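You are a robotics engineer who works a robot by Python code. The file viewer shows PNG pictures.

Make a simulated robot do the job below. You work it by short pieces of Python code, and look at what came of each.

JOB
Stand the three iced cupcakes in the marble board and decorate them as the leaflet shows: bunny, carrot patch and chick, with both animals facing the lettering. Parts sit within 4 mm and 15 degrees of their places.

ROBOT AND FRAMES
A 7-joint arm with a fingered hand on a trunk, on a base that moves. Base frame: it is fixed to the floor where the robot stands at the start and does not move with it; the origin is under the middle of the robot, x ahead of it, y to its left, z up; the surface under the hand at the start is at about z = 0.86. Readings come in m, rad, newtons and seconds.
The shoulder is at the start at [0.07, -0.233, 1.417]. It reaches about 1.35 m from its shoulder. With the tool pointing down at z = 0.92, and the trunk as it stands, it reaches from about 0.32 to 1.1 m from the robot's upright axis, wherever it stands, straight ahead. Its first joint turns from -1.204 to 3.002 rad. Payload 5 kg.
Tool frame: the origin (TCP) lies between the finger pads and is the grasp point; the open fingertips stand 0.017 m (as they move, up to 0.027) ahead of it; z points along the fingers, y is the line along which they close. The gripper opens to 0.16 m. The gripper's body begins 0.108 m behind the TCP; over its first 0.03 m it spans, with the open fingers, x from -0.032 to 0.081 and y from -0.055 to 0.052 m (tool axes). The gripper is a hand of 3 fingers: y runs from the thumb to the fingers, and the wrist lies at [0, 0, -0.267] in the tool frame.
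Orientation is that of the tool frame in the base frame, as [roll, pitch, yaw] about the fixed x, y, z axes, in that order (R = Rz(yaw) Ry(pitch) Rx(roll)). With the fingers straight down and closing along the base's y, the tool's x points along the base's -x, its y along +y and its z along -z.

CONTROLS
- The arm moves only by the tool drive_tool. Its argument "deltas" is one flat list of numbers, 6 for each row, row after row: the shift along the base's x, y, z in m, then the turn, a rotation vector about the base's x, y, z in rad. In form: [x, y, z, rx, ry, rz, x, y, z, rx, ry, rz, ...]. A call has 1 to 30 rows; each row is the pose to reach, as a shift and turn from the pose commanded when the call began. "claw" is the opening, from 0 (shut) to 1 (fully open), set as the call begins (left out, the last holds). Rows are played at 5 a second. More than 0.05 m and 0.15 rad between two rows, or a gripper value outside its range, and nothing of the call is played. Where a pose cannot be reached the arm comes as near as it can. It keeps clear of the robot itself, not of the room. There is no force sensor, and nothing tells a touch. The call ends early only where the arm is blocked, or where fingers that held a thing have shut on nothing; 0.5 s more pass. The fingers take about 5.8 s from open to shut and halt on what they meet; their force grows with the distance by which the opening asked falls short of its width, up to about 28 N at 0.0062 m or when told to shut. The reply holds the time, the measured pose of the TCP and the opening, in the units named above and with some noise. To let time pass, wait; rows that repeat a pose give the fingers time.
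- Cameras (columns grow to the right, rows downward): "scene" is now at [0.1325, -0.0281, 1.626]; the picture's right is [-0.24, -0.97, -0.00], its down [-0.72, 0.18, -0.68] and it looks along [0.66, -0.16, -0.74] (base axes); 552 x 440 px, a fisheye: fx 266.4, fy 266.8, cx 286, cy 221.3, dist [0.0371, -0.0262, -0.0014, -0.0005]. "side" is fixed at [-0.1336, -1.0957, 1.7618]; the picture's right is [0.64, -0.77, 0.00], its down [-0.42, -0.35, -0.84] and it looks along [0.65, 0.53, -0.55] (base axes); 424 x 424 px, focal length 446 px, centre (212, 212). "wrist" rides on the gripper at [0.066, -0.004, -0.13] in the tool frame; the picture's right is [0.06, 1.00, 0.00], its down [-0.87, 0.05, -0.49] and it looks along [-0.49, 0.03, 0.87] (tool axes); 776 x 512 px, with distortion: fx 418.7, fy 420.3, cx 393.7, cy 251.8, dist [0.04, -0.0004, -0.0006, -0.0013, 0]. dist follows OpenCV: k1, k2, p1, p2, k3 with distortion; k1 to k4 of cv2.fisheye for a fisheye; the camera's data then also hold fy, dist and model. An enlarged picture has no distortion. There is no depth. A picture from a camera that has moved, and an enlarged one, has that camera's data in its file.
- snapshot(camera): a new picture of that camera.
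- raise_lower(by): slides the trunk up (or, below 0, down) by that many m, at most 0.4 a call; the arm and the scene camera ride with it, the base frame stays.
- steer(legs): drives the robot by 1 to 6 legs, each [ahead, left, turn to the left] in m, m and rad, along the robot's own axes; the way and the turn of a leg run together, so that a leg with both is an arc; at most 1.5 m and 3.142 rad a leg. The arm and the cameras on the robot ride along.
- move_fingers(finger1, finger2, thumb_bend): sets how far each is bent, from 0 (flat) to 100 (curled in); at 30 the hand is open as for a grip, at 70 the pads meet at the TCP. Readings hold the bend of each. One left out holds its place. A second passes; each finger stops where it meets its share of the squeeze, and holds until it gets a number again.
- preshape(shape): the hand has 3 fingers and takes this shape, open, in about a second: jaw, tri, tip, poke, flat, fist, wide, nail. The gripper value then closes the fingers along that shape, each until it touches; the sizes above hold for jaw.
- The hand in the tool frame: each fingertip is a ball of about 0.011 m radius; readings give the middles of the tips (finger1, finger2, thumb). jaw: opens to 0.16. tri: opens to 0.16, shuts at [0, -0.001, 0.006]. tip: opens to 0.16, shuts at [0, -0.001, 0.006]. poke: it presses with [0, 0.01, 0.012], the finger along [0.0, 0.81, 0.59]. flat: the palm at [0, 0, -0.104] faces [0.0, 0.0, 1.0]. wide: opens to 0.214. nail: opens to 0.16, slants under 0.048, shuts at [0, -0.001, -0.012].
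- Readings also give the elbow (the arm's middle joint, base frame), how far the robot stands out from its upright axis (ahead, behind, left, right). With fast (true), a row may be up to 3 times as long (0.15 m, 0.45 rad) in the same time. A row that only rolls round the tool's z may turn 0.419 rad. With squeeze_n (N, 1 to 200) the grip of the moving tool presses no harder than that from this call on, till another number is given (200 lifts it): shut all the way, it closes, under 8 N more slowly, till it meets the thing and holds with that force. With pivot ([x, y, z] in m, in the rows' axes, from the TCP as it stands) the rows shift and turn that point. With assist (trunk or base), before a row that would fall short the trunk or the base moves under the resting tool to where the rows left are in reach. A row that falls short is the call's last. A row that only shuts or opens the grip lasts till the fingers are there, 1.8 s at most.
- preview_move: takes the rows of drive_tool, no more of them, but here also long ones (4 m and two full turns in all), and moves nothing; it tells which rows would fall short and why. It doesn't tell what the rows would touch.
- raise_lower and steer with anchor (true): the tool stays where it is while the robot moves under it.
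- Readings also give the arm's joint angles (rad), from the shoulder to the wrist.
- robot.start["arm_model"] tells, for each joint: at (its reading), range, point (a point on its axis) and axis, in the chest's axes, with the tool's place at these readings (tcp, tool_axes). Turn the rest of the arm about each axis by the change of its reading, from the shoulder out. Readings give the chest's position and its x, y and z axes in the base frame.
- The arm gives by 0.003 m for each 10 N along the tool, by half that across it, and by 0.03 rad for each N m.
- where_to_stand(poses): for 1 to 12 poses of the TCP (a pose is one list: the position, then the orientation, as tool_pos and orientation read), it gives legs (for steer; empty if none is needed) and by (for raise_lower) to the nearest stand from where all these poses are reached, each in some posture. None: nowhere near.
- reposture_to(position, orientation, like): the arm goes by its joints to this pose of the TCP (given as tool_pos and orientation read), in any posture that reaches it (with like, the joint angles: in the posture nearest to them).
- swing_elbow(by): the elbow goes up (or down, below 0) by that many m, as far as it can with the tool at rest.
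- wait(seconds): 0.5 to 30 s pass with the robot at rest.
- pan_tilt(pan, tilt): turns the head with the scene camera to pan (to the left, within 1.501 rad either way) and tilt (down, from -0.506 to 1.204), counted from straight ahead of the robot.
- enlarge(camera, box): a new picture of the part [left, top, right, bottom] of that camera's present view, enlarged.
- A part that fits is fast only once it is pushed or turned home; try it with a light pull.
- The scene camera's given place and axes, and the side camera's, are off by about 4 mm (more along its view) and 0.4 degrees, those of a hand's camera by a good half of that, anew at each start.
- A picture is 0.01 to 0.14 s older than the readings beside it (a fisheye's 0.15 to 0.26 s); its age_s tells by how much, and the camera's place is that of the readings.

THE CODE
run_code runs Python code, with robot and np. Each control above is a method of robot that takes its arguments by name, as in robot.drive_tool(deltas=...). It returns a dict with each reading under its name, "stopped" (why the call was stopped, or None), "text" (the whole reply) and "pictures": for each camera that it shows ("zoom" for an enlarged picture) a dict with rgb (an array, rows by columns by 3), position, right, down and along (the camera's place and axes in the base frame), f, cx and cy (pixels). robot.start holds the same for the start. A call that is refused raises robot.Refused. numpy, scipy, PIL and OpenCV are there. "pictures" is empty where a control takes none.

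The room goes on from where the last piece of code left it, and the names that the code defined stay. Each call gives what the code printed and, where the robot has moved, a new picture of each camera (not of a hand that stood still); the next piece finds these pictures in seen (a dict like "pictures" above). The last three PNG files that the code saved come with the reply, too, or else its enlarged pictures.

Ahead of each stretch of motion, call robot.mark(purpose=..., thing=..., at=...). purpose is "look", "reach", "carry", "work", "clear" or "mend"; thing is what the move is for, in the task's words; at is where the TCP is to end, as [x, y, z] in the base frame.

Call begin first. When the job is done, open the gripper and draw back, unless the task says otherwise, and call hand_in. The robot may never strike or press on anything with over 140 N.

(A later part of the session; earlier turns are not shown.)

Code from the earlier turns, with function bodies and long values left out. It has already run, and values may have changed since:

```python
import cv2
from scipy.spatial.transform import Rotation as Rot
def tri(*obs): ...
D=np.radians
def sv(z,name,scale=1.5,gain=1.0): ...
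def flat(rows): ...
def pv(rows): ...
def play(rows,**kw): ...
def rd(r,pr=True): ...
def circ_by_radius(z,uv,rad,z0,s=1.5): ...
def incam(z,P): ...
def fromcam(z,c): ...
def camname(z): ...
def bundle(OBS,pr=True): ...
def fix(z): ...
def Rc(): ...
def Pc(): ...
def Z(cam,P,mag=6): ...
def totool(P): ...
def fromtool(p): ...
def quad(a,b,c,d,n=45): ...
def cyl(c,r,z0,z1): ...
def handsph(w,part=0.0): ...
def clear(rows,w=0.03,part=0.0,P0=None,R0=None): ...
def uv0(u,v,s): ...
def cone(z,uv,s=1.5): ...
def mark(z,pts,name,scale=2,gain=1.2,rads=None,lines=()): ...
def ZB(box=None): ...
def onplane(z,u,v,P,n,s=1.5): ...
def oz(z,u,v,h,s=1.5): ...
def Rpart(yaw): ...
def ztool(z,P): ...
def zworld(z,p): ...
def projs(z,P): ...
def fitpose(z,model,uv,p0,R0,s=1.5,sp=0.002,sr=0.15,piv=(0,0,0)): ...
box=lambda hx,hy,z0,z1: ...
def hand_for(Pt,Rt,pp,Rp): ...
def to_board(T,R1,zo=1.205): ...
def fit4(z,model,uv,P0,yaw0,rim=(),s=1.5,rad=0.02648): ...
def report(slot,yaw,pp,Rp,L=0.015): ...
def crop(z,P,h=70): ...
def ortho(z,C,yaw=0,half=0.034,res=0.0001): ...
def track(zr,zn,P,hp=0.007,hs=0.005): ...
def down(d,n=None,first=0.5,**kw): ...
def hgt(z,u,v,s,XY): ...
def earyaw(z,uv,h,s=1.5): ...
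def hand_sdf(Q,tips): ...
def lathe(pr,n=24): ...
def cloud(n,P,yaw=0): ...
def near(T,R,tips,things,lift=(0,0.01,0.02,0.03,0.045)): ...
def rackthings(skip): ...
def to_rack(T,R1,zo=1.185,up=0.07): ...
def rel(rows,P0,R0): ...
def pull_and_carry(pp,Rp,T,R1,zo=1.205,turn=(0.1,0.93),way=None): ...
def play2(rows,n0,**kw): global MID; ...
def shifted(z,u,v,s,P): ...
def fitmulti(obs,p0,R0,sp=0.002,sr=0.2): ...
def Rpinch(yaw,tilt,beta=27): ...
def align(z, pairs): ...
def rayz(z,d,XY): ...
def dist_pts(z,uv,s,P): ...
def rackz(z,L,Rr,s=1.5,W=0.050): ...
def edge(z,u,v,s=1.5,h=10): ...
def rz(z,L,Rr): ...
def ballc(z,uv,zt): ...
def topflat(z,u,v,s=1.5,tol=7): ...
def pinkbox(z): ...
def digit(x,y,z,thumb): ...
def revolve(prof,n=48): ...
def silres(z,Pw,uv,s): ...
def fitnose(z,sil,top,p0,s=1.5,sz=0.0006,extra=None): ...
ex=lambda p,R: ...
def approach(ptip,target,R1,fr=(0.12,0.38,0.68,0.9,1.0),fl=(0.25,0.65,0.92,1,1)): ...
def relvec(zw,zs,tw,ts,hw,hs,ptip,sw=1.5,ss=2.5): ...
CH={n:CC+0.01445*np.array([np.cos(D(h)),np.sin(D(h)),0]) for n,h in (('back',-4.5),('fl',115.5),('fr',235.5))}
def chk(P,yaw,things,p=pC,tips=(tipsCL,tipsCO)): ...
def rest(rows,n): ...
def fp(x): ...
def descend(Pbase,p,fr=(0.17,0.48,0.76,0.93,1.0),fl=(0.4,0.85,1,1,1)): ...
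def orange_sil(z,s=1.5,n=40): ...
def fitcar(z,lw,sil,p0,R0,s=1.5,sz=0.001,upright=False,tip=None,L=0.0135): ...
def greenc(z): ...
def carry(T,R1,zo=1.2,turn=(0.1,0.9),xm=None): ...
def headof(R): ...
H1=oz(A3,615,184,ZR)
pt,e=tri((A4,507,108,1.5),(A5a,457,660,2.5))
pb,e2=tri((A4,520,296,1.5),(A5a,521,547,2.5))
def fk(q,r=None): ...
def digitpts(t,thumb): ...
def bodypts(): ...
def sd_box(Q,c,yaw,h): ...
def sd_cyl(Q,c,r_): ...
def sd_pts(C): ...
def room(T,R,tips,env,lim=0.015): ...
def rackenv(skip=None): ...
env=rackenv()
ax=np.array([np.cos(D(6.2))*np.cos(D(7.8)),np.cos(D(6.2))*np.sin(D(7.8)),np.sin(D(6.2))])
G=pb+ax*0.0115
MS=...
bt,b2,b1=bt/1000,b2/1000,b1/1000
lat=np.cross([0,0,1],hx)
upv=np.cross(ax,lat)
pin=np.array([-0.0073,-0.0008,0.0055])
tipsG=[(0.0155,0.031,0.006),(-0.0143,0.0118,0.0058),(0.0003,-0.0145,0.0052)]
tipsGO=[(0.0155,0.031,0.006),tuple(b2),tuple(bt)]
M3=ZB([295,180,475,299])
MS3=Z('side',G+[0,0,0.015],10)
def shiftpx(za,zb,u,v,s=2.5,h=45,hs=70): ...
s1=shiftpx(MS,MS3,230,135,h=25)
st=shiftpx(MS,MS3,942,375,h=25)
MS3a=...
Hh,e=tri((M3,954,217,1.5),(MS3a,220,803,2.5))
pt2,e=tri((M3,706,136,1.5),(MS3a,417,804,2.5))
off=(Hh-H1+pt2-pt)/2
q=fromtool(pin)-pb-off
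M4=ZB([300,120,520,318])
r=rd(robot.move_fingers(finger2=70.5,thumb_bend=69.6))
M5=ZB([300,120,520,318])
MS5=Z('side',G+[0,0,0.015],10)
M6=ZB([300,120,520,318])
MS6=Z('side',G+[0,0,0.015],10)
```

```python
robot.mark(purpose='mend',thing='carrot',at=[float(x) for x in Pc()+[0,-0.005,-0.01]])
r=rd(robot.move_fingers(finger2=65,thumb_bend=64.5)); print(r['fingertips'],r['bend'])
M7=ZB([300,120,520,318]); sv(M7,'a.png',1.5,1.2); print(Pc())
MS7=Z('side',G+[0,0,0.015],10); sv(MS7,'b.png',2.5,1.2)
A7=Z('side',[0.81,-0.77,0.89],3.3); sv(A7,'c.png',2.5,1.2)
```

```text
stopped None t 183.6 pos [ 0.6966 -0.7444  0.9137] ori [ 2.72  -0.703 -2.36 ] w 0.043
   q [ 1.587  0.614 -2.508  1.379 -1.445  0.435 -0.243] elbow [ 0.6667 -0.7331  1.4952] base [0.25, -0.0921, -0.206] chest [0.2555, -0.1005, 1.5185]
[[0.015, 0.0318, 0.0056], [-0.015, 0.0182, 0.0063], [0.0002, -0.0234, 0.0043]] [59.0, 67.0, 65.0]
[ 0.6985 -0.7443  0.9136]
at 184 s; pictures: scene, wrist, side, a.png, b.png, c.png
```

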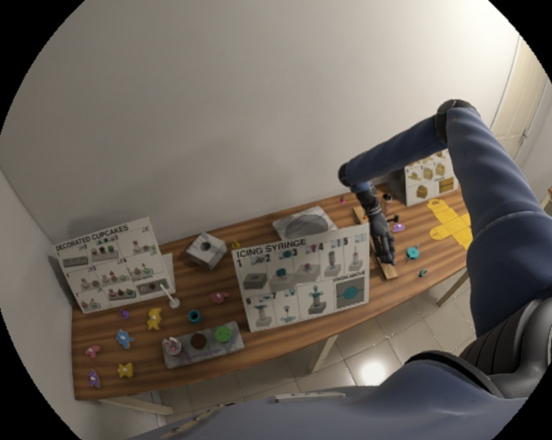

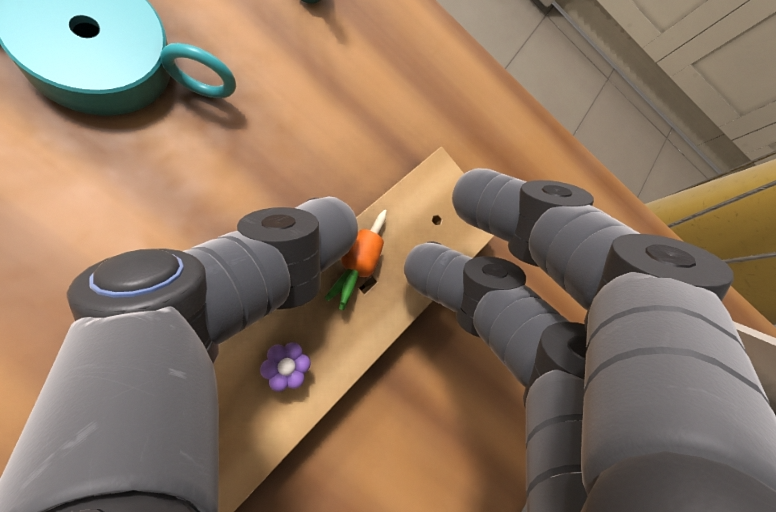

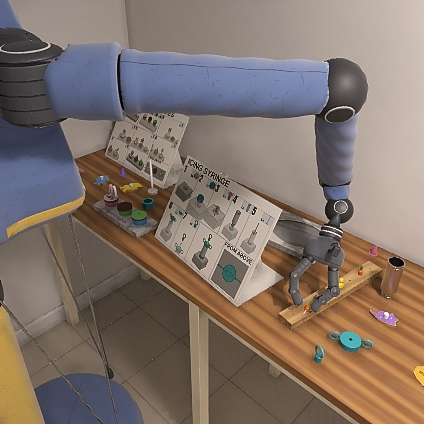

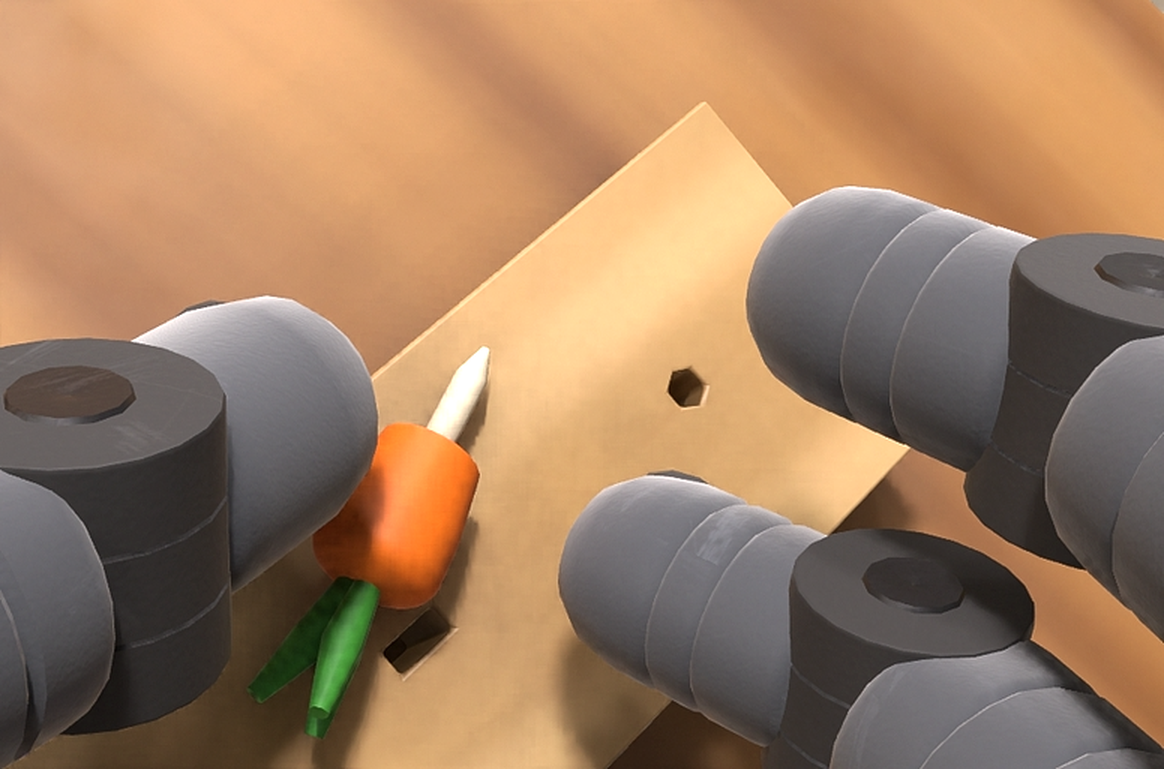

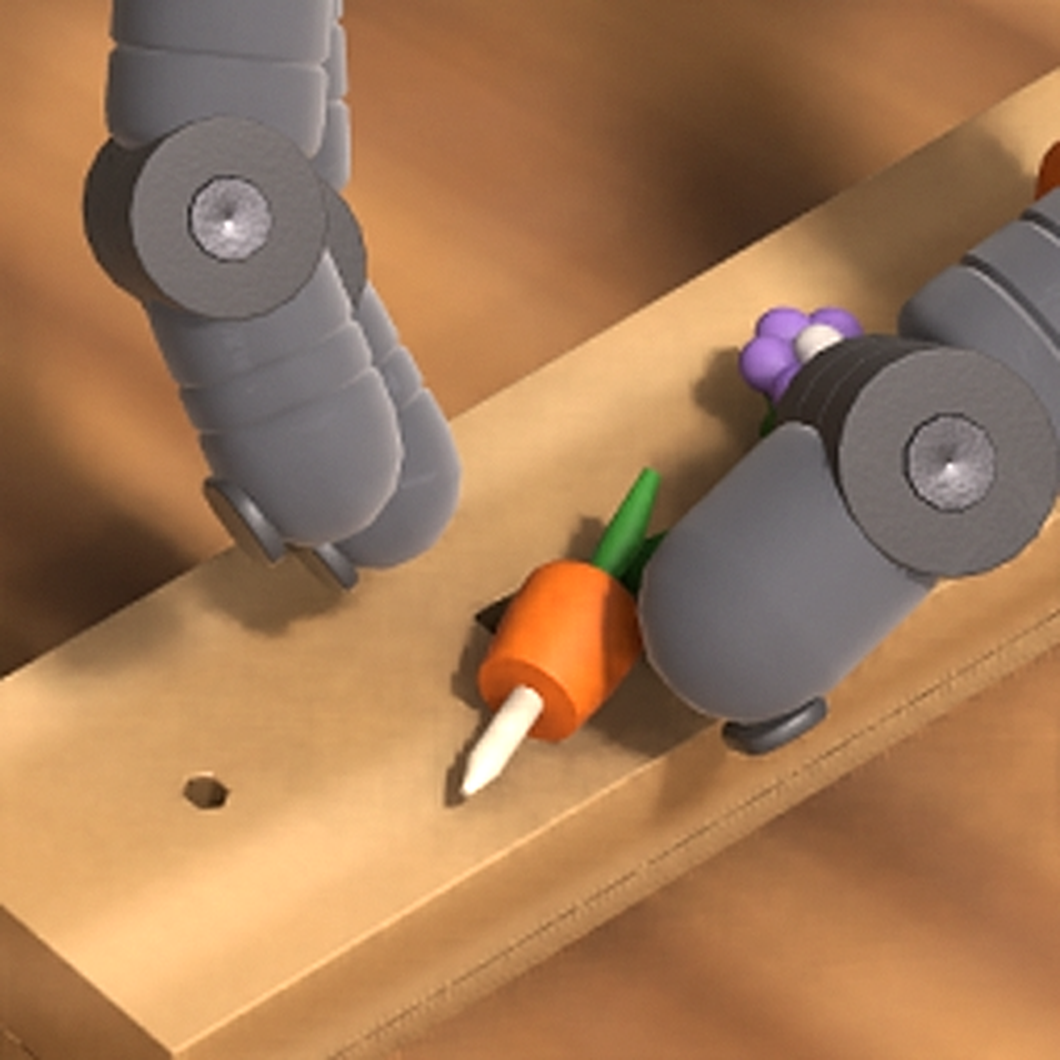

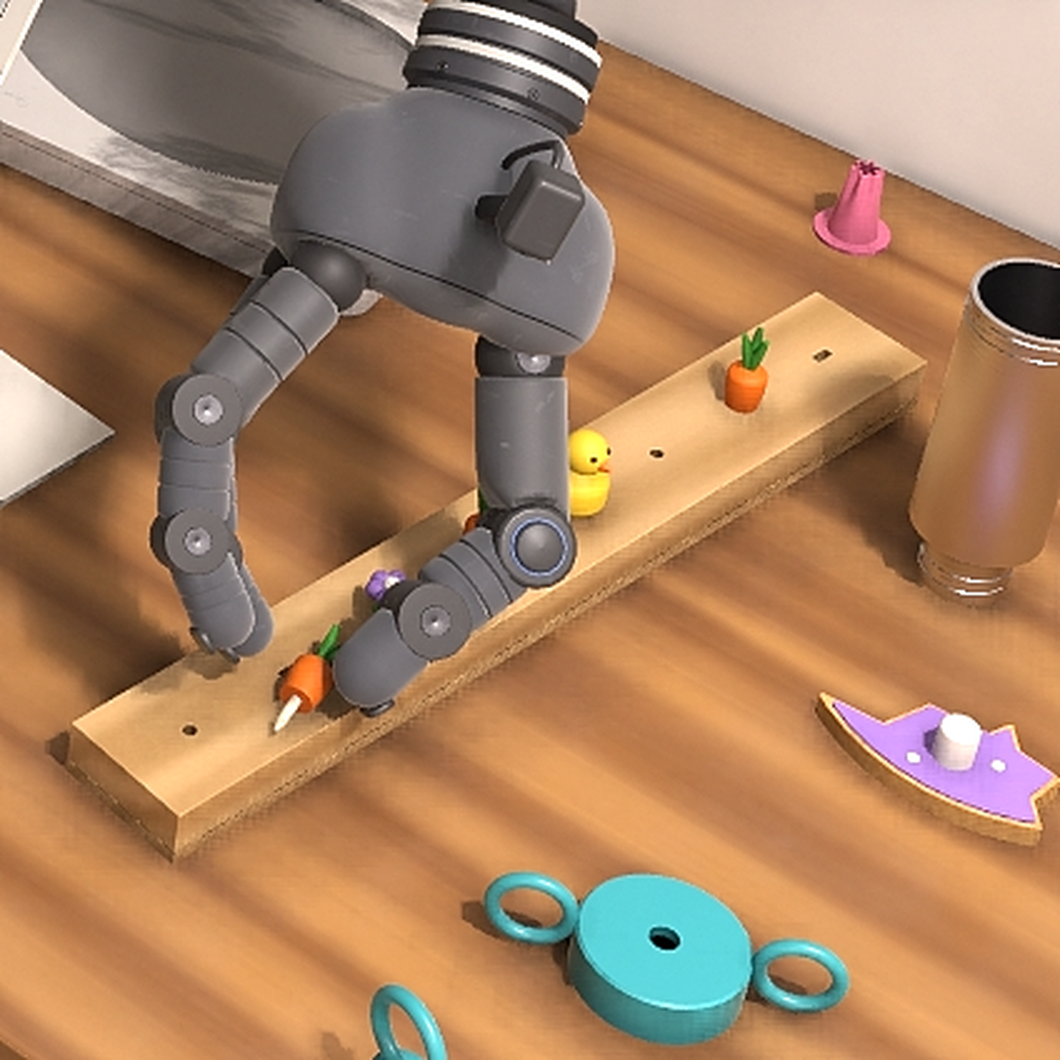

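```python
M8=ZB([310,190,450,320]); sv(M8,'a.png',1.5,1.2)
bt=ballc(M7,[(268,295),(297,301),(330,323),(352,345),(372,385),(378,425),(372,465)],0.0050)[0]/1000
b2=ballc(M7,[(650,475),(612,485),(580,515),(563,548),(558,585),(568,620)],0.0058)[0]/1000; print(bt,b2)
s1=shiftpx(MS,MS7,230,135,h=25)
MS7a=align(MS7,[(fromtool(bt),cone(MS7,[(668,535),(647,570),(639,605),(648,650),(678,692),(725,718),(770,715)],2.5)[0]),(fromtool(b1),cone(MS7,np.array([(390,325),(401,365),(394,410),(362,447),(320,462),(280,455)])+s1,2.5)[0]),(fromtool(b2),cone(MS7,[(447,420),(459,460),(458,500),(435,542),(395,566),(360,567)],2.5)[0])])
Hh,e=tri((M7,688,388,1.5),(MS7a,206,792,2.5)); print('hole',Hh,e*1000)
Cn,e=tri((M7,705,101,1.5),(MS7a,175,1053,2.5)); print('corner',Cn,e*1000)
pt2,e=tri((M7,486,349,1.5),(MS7a,467,791,2.5)); print('tip',pt2,e*1000)
lf,e=tri((M7,319,713,1.5),(MS7a,651,471,2.5)); print('leaf',lf,e*1000)
E=[oz(M7,*edge(M7,*p),Hh[2]) for p in [(680,123),(400,356),(890,468),(625,750)]]; print(E)
for a,b in ((0,1),(2,3)): d=E[b]-E[a]; d/=np.linalg.norm(d); print(np.degrees(np.arctan2(d[1],d[0])),np.cross(d,Hh-E[a])[2]*1000)
E2=[oz(MS7a,*p,Hh[2],2.5) for p in [(175,1053),(720,722),(1055,522),(0,682),(1058,68)]]
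for a,b in ((0,2),(3,4)): d=E2[b]-E2[a]; d/=np.linalg.norm(d); print(np.degrees(np.arctan2(d[1],d[0])),np.cross(d,Hh-E2[a])[2]*1000)
ex=Rc().apply([1,0,0])
print('thumb joint',totool(onplane(MS7a,951,462,fromtool([0.0133,0,0]),ex,2.5))*1000,digit(*bt,True)[1][1]*1000)
print('f1 joint',totool(onplane(MS7a,231,218,fromtool([0.0277,0,0]),ex,2.5))*1000,digit(*b1,False)[1][1]*1000)
pts=np.vstack([fromtool(digitpts(t,k==2)[-10:]) for k,t in enumerate((b1,b2,bt))]); mark(MS7a,pts,'b.png',2.5,1.2)
```

```text
[ 0.0002 -0.0241  0.005 ] [-0.0145  0.0161  0.0058]
align [[ 2.0924 -0.8793  1.6993]
 [ 2.1864  0.1459  2.1748]
 [ 1.4866 -0.2489  1.3281]]
hole [ 0.6642 -0.7257  0.883 ] [0.1506 0.1506]
corner [ 0.6305 -0.7422  0.8825] [0.1591 0.1591]
tip [ 0.678  -0.7488  0.8876] [0.2433 0.2433]
leaf [ 0.7235 -0.7442  0.8972] [0.1496 0.1496]
[array([ 0.636 , -0.7438,  0.883 ]), array([ 0.6829, -0.7561,  0.883 ]), array([ 0.6561, -0.6985,  0.883 ]), array([ 0.7049, -0.7109,  0.883 ])]
-14.66371248768179 24.62516796596314
-14.26985036844838 -24.349029617367407
-14.73447344101296 24.91202283681885
-14.502511532671557 -24.592345905801334
thumb joint [ 13.3    -35.0557 -17.2154] [  0.224  -36.7336 -16.8   ]
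f1 joint [ 27.7     49.5055 -12.9112] [ 15.6639  47.4112 -10.7   ]
at 184 s; pictures: a.png, b.png
```

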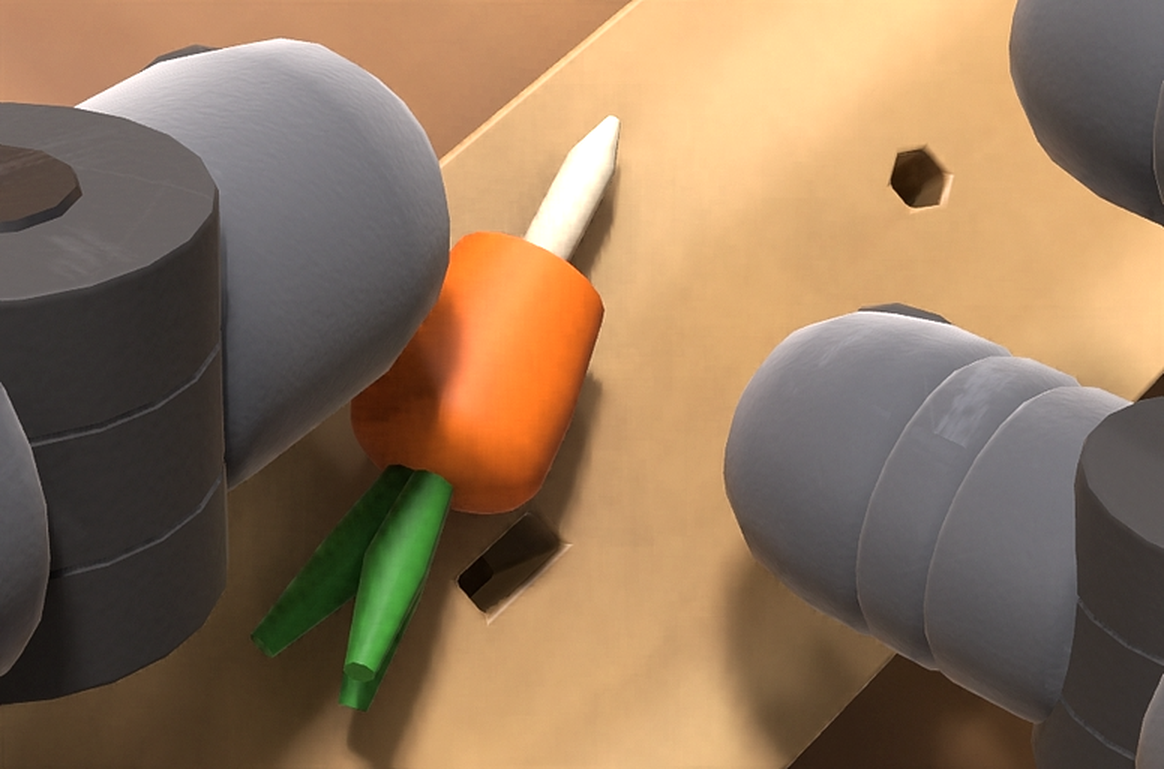

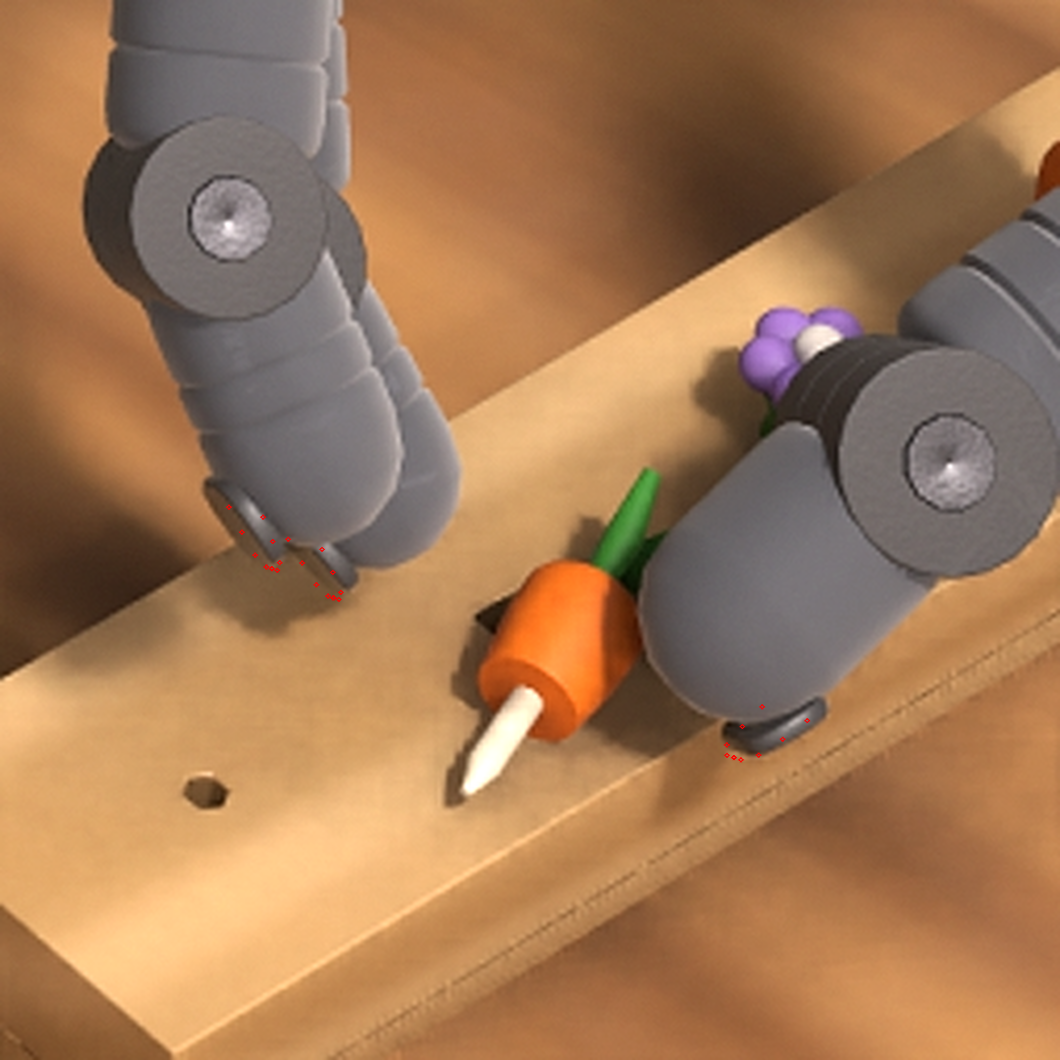

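```python
lx=np.cos(D(100))*lat+np.sin(D(100))*upv; Rly=Rpart(-2)*Rot.from_matrix(np.c_[lx,np.cross(ax,lx),ax])
sil=[(478,231),(456,243),(565,259),(592,284),(604,312),(590,365),(565,430),(542,484),(522,505),(485,515),(378,466),(356,438),(351,410)]
pk,Rk=fitcar(M8,[(358,671),(262,646),(354,706)],sil,totool(pt2+Rly.apply([0,0,0.015])),Rc().inv()*Rly,tip=(613,118),L=0.015,sz=0.0002)
ax2=(Rc()*Rk).apply([0,0,1]); pb2=pt2+ax2*0.015; print(pb2,fromtool(pk),ax2,'base height',pb2[2]-Hh[2]); hd=np.degrees(np.arctan2(ax2[1],ax2[0])); hx=np.array([np.cos(D(hd)),np.sin(D(hd)),0]); lat=np.cross([0,0,1],hx); upv=np.cross(ax2,lat)
RY=-14.65; rdir=np.array([np.cos(D(RY)),np.sin(D(RY)),0]); rn=np.cross([0,0,1],rdir)
def racksd(H): return lambda Q:sd_box(Q,H+rdir*0.1607-[0,0,0.0105],RY,[0.19,0.0247,0.0105])
rk=racksd(Hh)
def tippts(t,thumb):
    p=digitpts(t,thumb); return p[np.linalg.norm(p-np.array(t),axis=1)<0.045]
def pinchpose(Gc,at,af,tilt,skew=0,yf=0.0125):
    # ball centres at elevation at/af (deg) on the carrot's section
    Bt=Gc+0.0172*(-lat*np.cos(D(at))+upv*np.sin(D(at)))+ax2*skew; Bf=Gc+0.0159*(lat*np.cos(D(af))+upv*np.sin(D(af)))-ax2*skew
    Dd=np.linalg.norm(Bt-Bf); yg=np.sqrt(Dd**2-0.0147**2); tf=np.array([-0.0144,yf,0.0058]); tt=np.array([0.0003,yf-yg,0.005])
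    n=(Bf-Bt)/Dd; z=-np.array([0,0,1.])*np.cos(D(tilt))+hx*np.sin(D(tilt))
    R=Rot.align_vectors([n,z],[(tf-tt)/np.linalg.norm(tf-tt),[0,0,1]],weights=[1e4,1])[0]; return Bf-R.apply(tf),R,tf,tt
for g in (0.009,0.0115):
  for push in (0,0.003,0.006):
    Gc=pb2+ax2*g-lat*push; best=None
    for af in np.arange(8,30,1.):
        for at in np.arange(-25,30,1.):
            if best and at+af>=best[0]: break
            T,R,tf,tt=pinchpose(Gc,at,af,-46)
            if rk(R.apply(tippts(tt,True))+T).min()>0.0003:
                if rk(R.apply(tippts(tf,False))+T).min()>0.0000: best=(at+af,at,af)
                break
    print('grip at',g,'push',push,'edge dist',round((0.0247+(Gc-Hh)@rn)*1000,1),'axis h',round((Gc[2]-Hh[2])*1000,1),'phi',best[0]/2,best[1:])
```

```text
base [-11.   -7.6  22.3] mid [-18.5 -12.9  10.4] up [-0.496 -0.353 -0.793] tilt 37.5 leaf heading 120.5 rms 1.88
[ 0.6928 -0.7477  0.8894] [ 0.6922 -0.7475  0.8886] [0.99   0.0721 0.1213] base height 0.006423454457744282
grip at 0.009 push 0 edge dist 13.5 axis h 7.5 phi 14.5 (np.float64(12.0), np.float64(17.0))
grip at 0.009 push 0.003 edge dist 10.7 axis h 7.5 phi 12.5 (np.float64(8.0), np.float64(17.0))
grip at 0.009 push 0.006 edge dist 7.8 axis h 7.5 phi 7.5 (np.float64(-1.0), np.float64(16.0))
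grip at 0.0115 push 0 edge dist 14.3 axis h 7.8 phi 13.0 (np.float64(10.0), np.float64(16.0))
grip at 0.0115 push 0.003 edge dist 11.5 axis h 7.8 phi 11.5 (np.float64(7.0), np.float64(16.0))
grip at 0.0115 push 0.006 edge dist 8.6 axis h 7.8 phi 8.0 (np.float64(1.0), np.float64(15.0))
at 184 s; pictures: none, as the robot has not moved
```

```python
Gc=pb2+ax2*0.0105; T,R1,tf,tt=pinchpose(Gc,12.5,18,-46); print(tf,tt,(T-Pc())*1000,np.degrees((R1*Rc().inv()).as_rotvec()))
b2=np.array([-0.0143,0.0192,0.0058])
def closing(T,R,rk): 
    print('thumb',[round(rk(R.apply(tippts(bt+(tt-bt)*f,True))+T).min()*1000,1) for f in (0,0.25,0.5,0.75,1,1.15)],'finger',[round(rk(R.apply(tippts(b2+(tf-b2)*f,False))+T).min()*1000,1) for f in (0,0.5,1,1.3)])
closing(T,R1,rk); env=rackenv(); print(room(T-[0,0,0.0026],R1,[b1,b2,bt],env))
gtool=R1.inv().apply(Gc-T)
rows=approach(gtool,Gc,R1,fr=(0.1,0.45,0.82,1),fl=(0.45,0.9,1,1)); t=pv(rows)
if 'fall short: row' not in t:
    play(rows,squeeze_n=5)
    M9=ZB([300,120,520,318]); sv(M9,'a.png',1.5,1.2); print(Pc(),T)
    MS9=Z('side',G+[0,0,0.015],10); sv(MS9,'b.png',2.5,1.2)
```

```text
[-0.0144  0.0125  0.0058] [ 0.0003 -0.0159  0.005 ] [ 3.3698 -5.7905 -9.9161] [ 4.2075  0.6335 -5.5306]
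thumb [np.float64(0.6), np.float64(0.8), np.float64(0.3), np.float64(0.3), np.float64(0.9), np.float64(1.0)] finger [np.float64(3.3), np.float64(1.9), np.float64(0.6), np.float64(-0.3)]
{'f2-rack': 3.2, 'th-rack': 0.4, 'th-table': 14.8}
4 rows: every row is in reach
stopped None t 184.7 pos [ 0.7001 -0.75    0.9037] ori [ 2.643 -0.667 -2.405] w 0.043
   q [ 1.55   0.621 -2.496  1.272 -1.456  0.539 -0.316] elbow [ 0.6615 -0.7347  1.4779] base [0.25, -0.0921, -0.206] chest [0.2556, -0.1004, 1.5185]
   tips [[0.015, 0.0318, 0.0056], [-0.015, 0.0207, 0.006], [-0.0005, -0.0248, 0.005]] bend [59.0, 65.0, 64.0]
[ 0.7013 -0.7487  0.9037] [ 0.7019 -0.7501  0.9036]
at 185 s; pictures: scene, wrist, side, a.png, b.png
```

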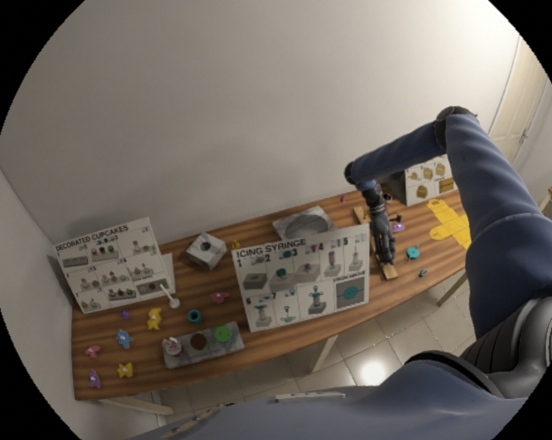

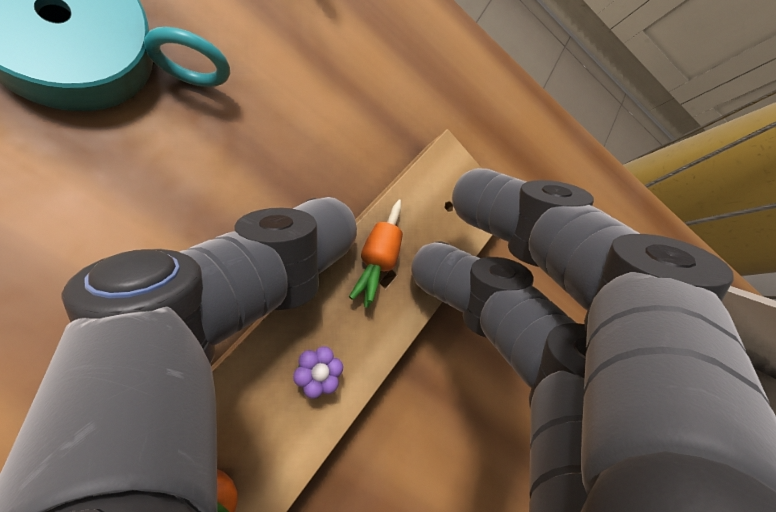

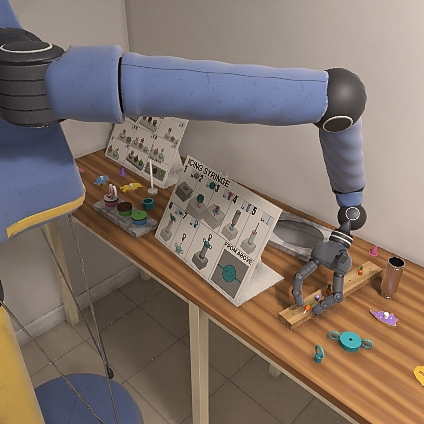

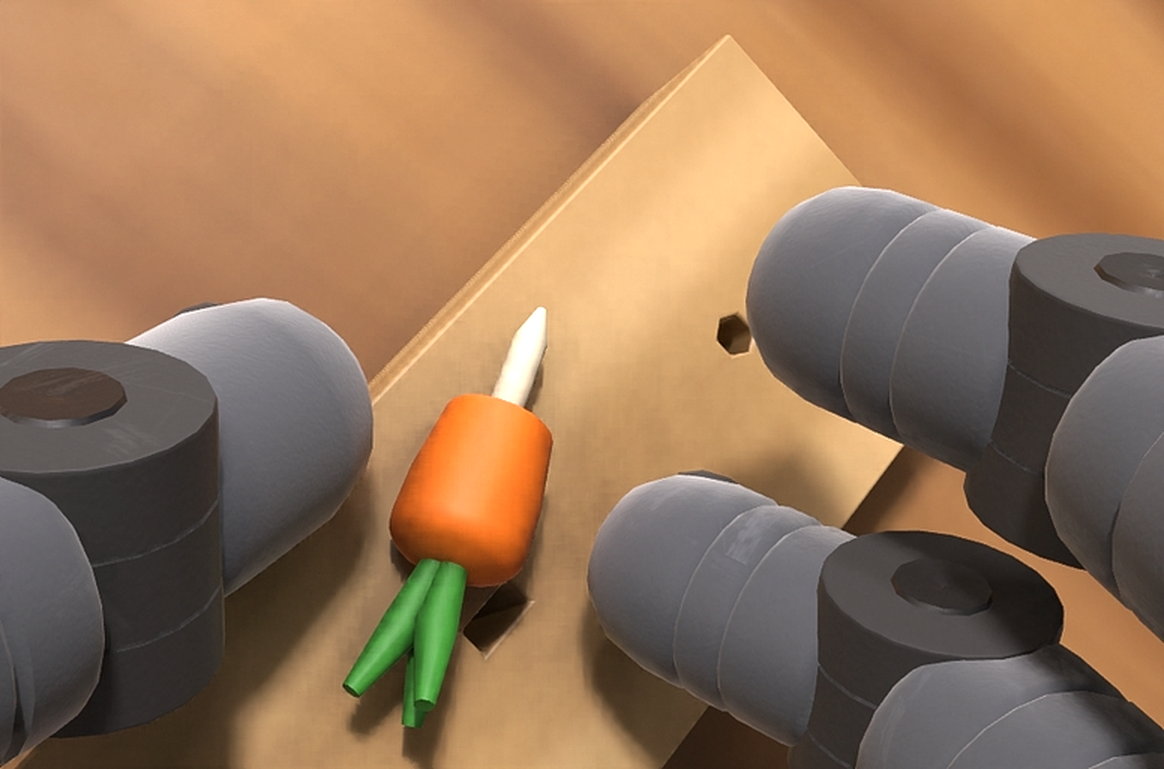

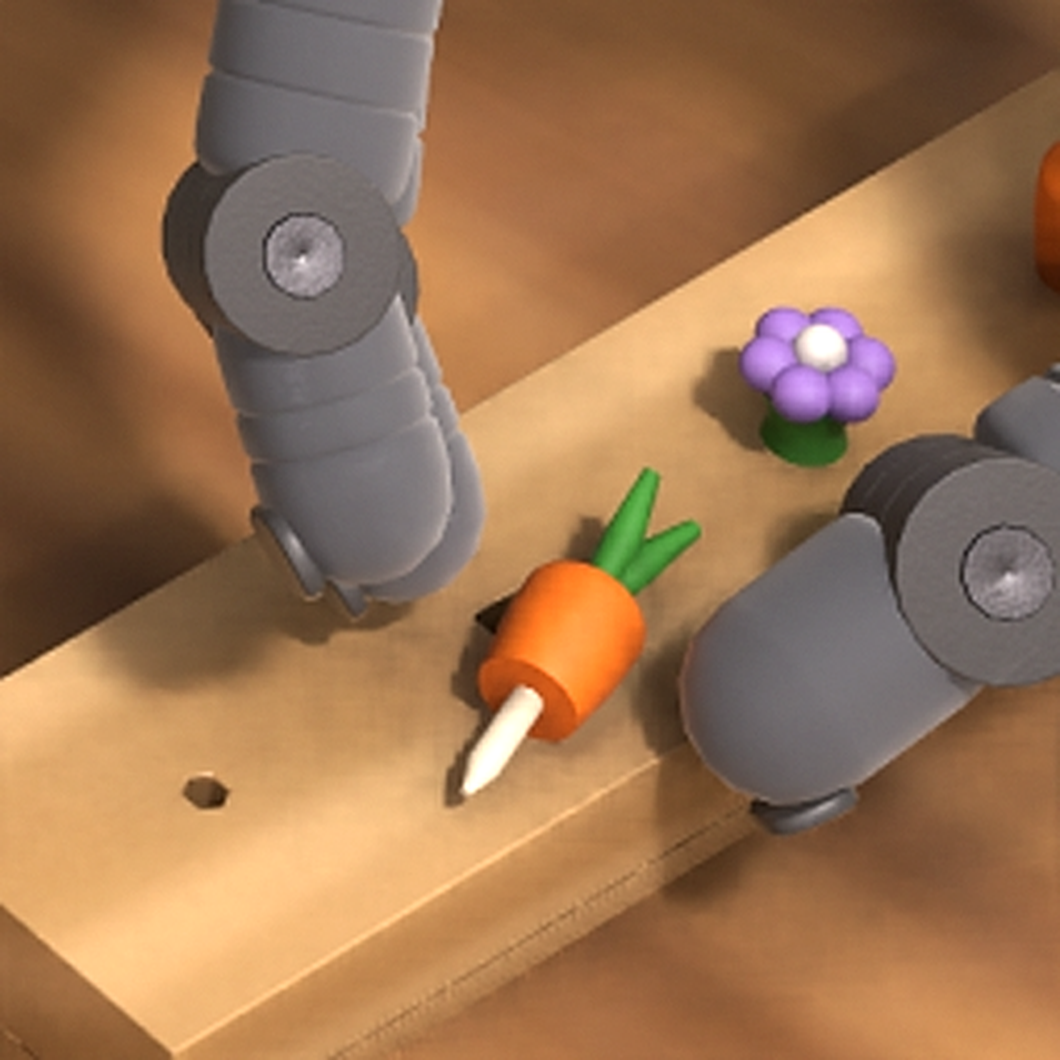

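```python
bt=ballc(M9,[(260,297),(289,302),(322,324),(345,345),(365,385),(373,425),(369,462)],0.0050)[0]/1000
b2=ballc(M9,[(680,474),(640,485),(608,515),(592,548),(587,585),(597,620)],0.0058)[0]/1000; print(bt,b2)
MS9a=align(MS9,[(fromtool(bt),cone(MS9,[(720,608),(695,637),(682,680),(688,728),(713,770),(755,797),(805,802)],2.5)[0]),(fromtool(b1),cone(MS9,[(446,460),(452,495),(441,537),(408,571),(362,584),(322,575)],2.5)[0]),(fromtool(b2),cone(MS9,[(478,465),(485,505),(478,548),(450,585),(410,602),(370,602)],2.5)[0])])
Hn,e=tri((M9,736,334,1.5),(MS9a,206,792,2.5)); print('hole',(Hn-Hh)*1000,e*1000)
p3,e=tri((M9,542,308,1.5),(MS9a,467,791,2.5)); print('tip',(p3-pt2)*1000,e*1000)
l3,e=tri((M9,425,706,1.5),(MS9a,651,471,2.5)); print('leaf',(l3-lf)*1000,e*1000)
l4,e=tri((M9,352,690,1.5),(MS9a,694,527,2.5)); print('leaf2',e*1000,np.linalg.norm(l4-l3))
off=(Hn-Hh+p3-pt2+l3-lf)/3
for n,t_ in (('thumb',tt),('finger',tf)):
    q=fromtool(t_)-pb2-off; print(n,'along/lat/up',np.round([q@ax2*1000,q@lat*1000,q@upv*1000],1),'dist',np.hypot(q@lat,q@upv)*1000)
for q in (l3,l4): q=q-pb2-off; print('leaf',np.round([q@ax2*1000,q@lat*1000,q@upv*1000],1))
closing(Pc()-off,Rc(),rk)
```

```text
[-0.0002 -0.0248  0.005 ] [-0.0143  0.019   0.0058]
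align [[ 0.5837  0.0039  0.5655]
 [ 1.1653  0.5007  1.3407]
 [ 1.1242 -0.1915  1.0002]]
hole [-0.9064  0.5325 -0.7685] [0.2406 0.2406]
tip [-0.9732  0.4742 -0.6961] [0.3028 0.3028]
leaf [-0.8258  0.5103 -0.8612] [0.1813 0.1813]
leaf2 [0.2922 0.2922] 0.007773400887540136
thumb along/lat/up [ 11.  -16.    4.6] dist 16.627636540560548
finger along/lat/up [10.9 15.9  5.5] dist 16.875015251176784
leaf [31.6  1.3  3.9]
leaf [31.4 -4.3 -1.5]
thumb [np.float64(0.5), np.float64(0.4), np.float64(0.9), np.float64(0.9), np.float64(1.4), np.float64(1.2)] finger [np.float64(3.8), np.float64(2.5), np.float64(1.2), np.float64(0.5)]
at 185 s; pictures: none, as the robot has not moved
```

```python
play([[0,-0.0003,-0.001,0,0,0]])
r=rd(robot.move_fingers(finger2=71,thumb_bend=68)); print(r['fingertips'],r['bend'])
M10=ZB([300,120,520,318]); sv(M10,'a.png',1.5,1.2); print(Pc())
MS10=Z('side',G+[0,0,0.015],10); sv(MS10,'b.png',2.5,1.2)
```

```text
stopped None t 185.1 pos [ 0.7007 -0.7497  0.9015] ori [ 2.643 -0.667 -2.405] w 0.043
   q [ 1.548  0.62  -2.498  1.271 -1.456  0.539 -0.319] elbow [ 0.6615 -0.7347  1.4779] base [0.25, -0.0921, -0.206] chest [0.2555, -0.1007, 1.5185]
   tips [[0.015, 0.0318, 0.0056], [-0.015, 0.0207, 0.006], [-0.0005, -0.0248, 0.005]] bend [59.0, 65.0, 64.0]
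stopped None t 186.4 pos [ 0.7023 -0.751   0.904 ] ori [ 2.641 -0.667 -2.403] w 0.0334
   q [ 1.548  0.62  -2.498  1.269 -1.457  0.541 -0.321] elbow [ 0.6615 -0.7347  1.4779] base [0.25, -0.0921, -0.206] chest [0.2552, -0.1004, 1.5185]
[[0.015, 0.0318, 0.0056], [-0.0155, 0.0164, 0.0067], [-0.0004, -0.014, 0.004]] [59.0, 67.0, 69.0]
[ 0.7019 -0.7502  0.9035]
at 186 s; pictures: scene, wrist, side, a.png, b.png
```

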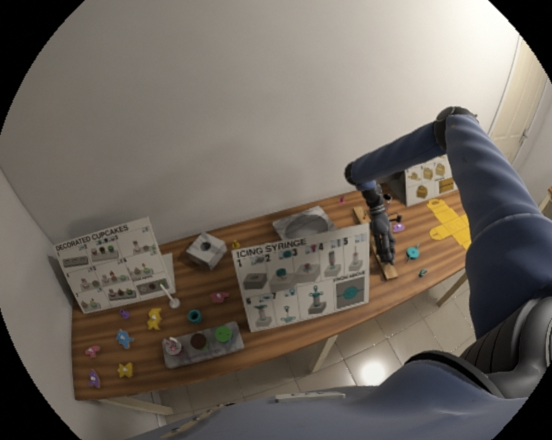

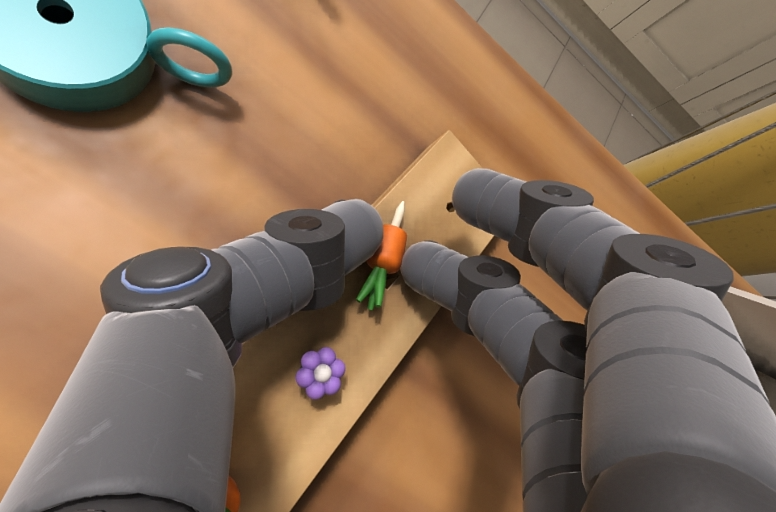

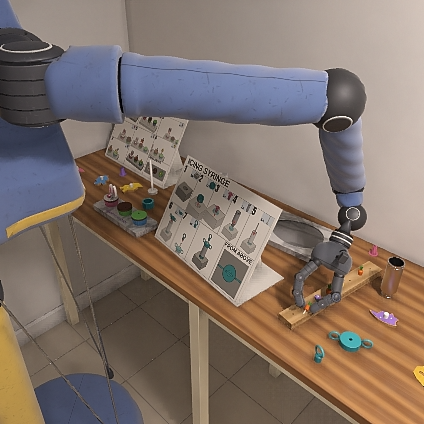

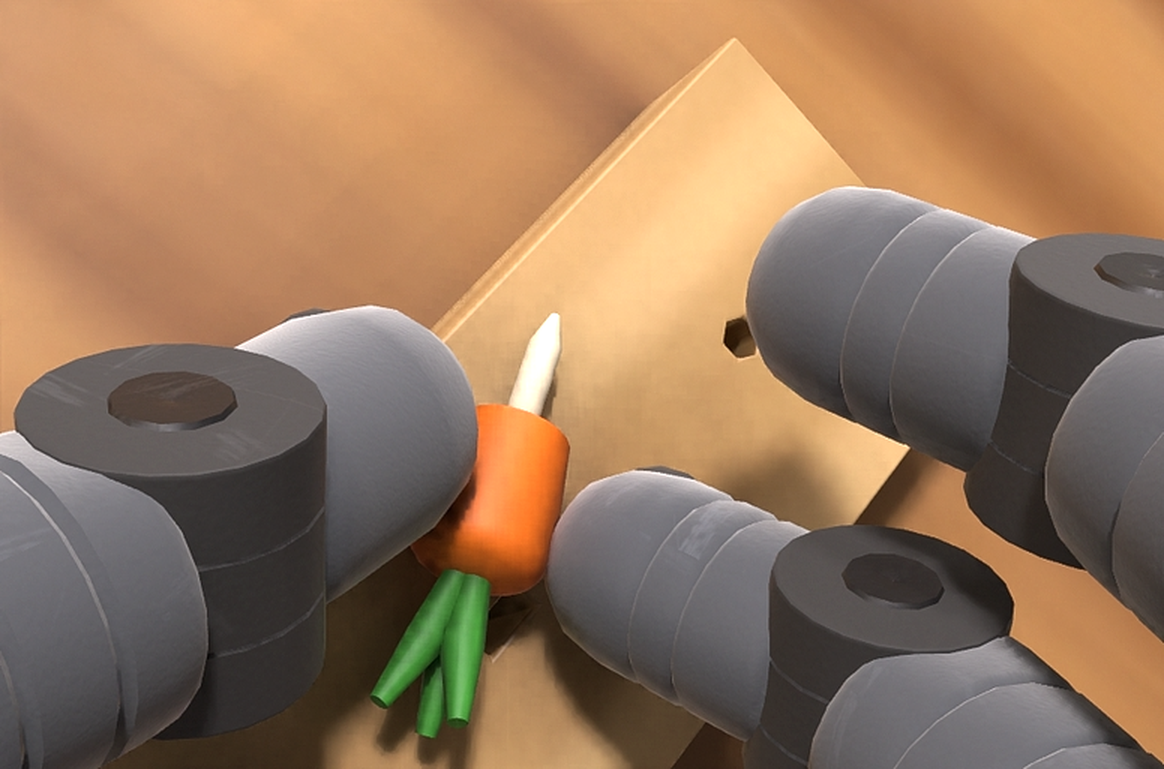

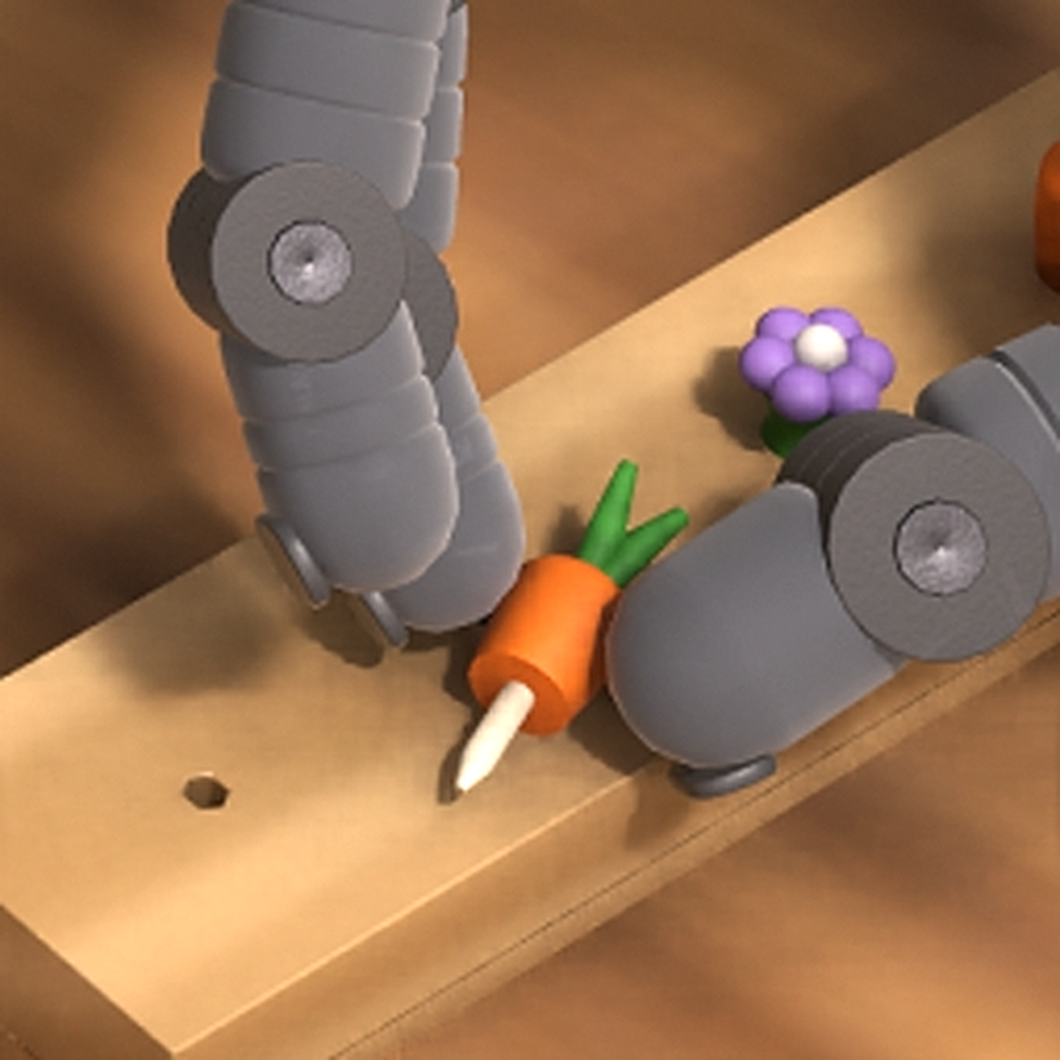

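```python
r=rd(robot.wait(seconds=1)); print(r['fingertips'],r['bend'])
M11=ZB([300,120,520,318]); sv(M11,'a.png',1.5,1.2); print(Pc())
MS11=Z('side',G+[0,0,0.015],10); sv(MS11,'b.png',2.5,1.2)
```

```text
stopped None t 187.4 pos [ 0.7023 -0.751   0.904 ] ori [ 2.641 -0.667 -2.403] w 0.0352
   q [ 1.548  0.62  -2.498  1.269 -1.457  0.541 -0.321] elbow [ 0.6615 -0.7347  1.4779] base [0.25, -0.0921, -0.206] chest [0.2552, -0.1003, 1.5185]
[[0.015, 0.0318, 0.0056], [-0.0155, 0.0164, 0.0067], [0.0003, -0.0159, 0.0058]] [59.0, 67.0, 68.0]
[ 0.7019 -0.7502  0.9034]
at 187 s; pictures: scene, wrist, side, a.png, b.png
```

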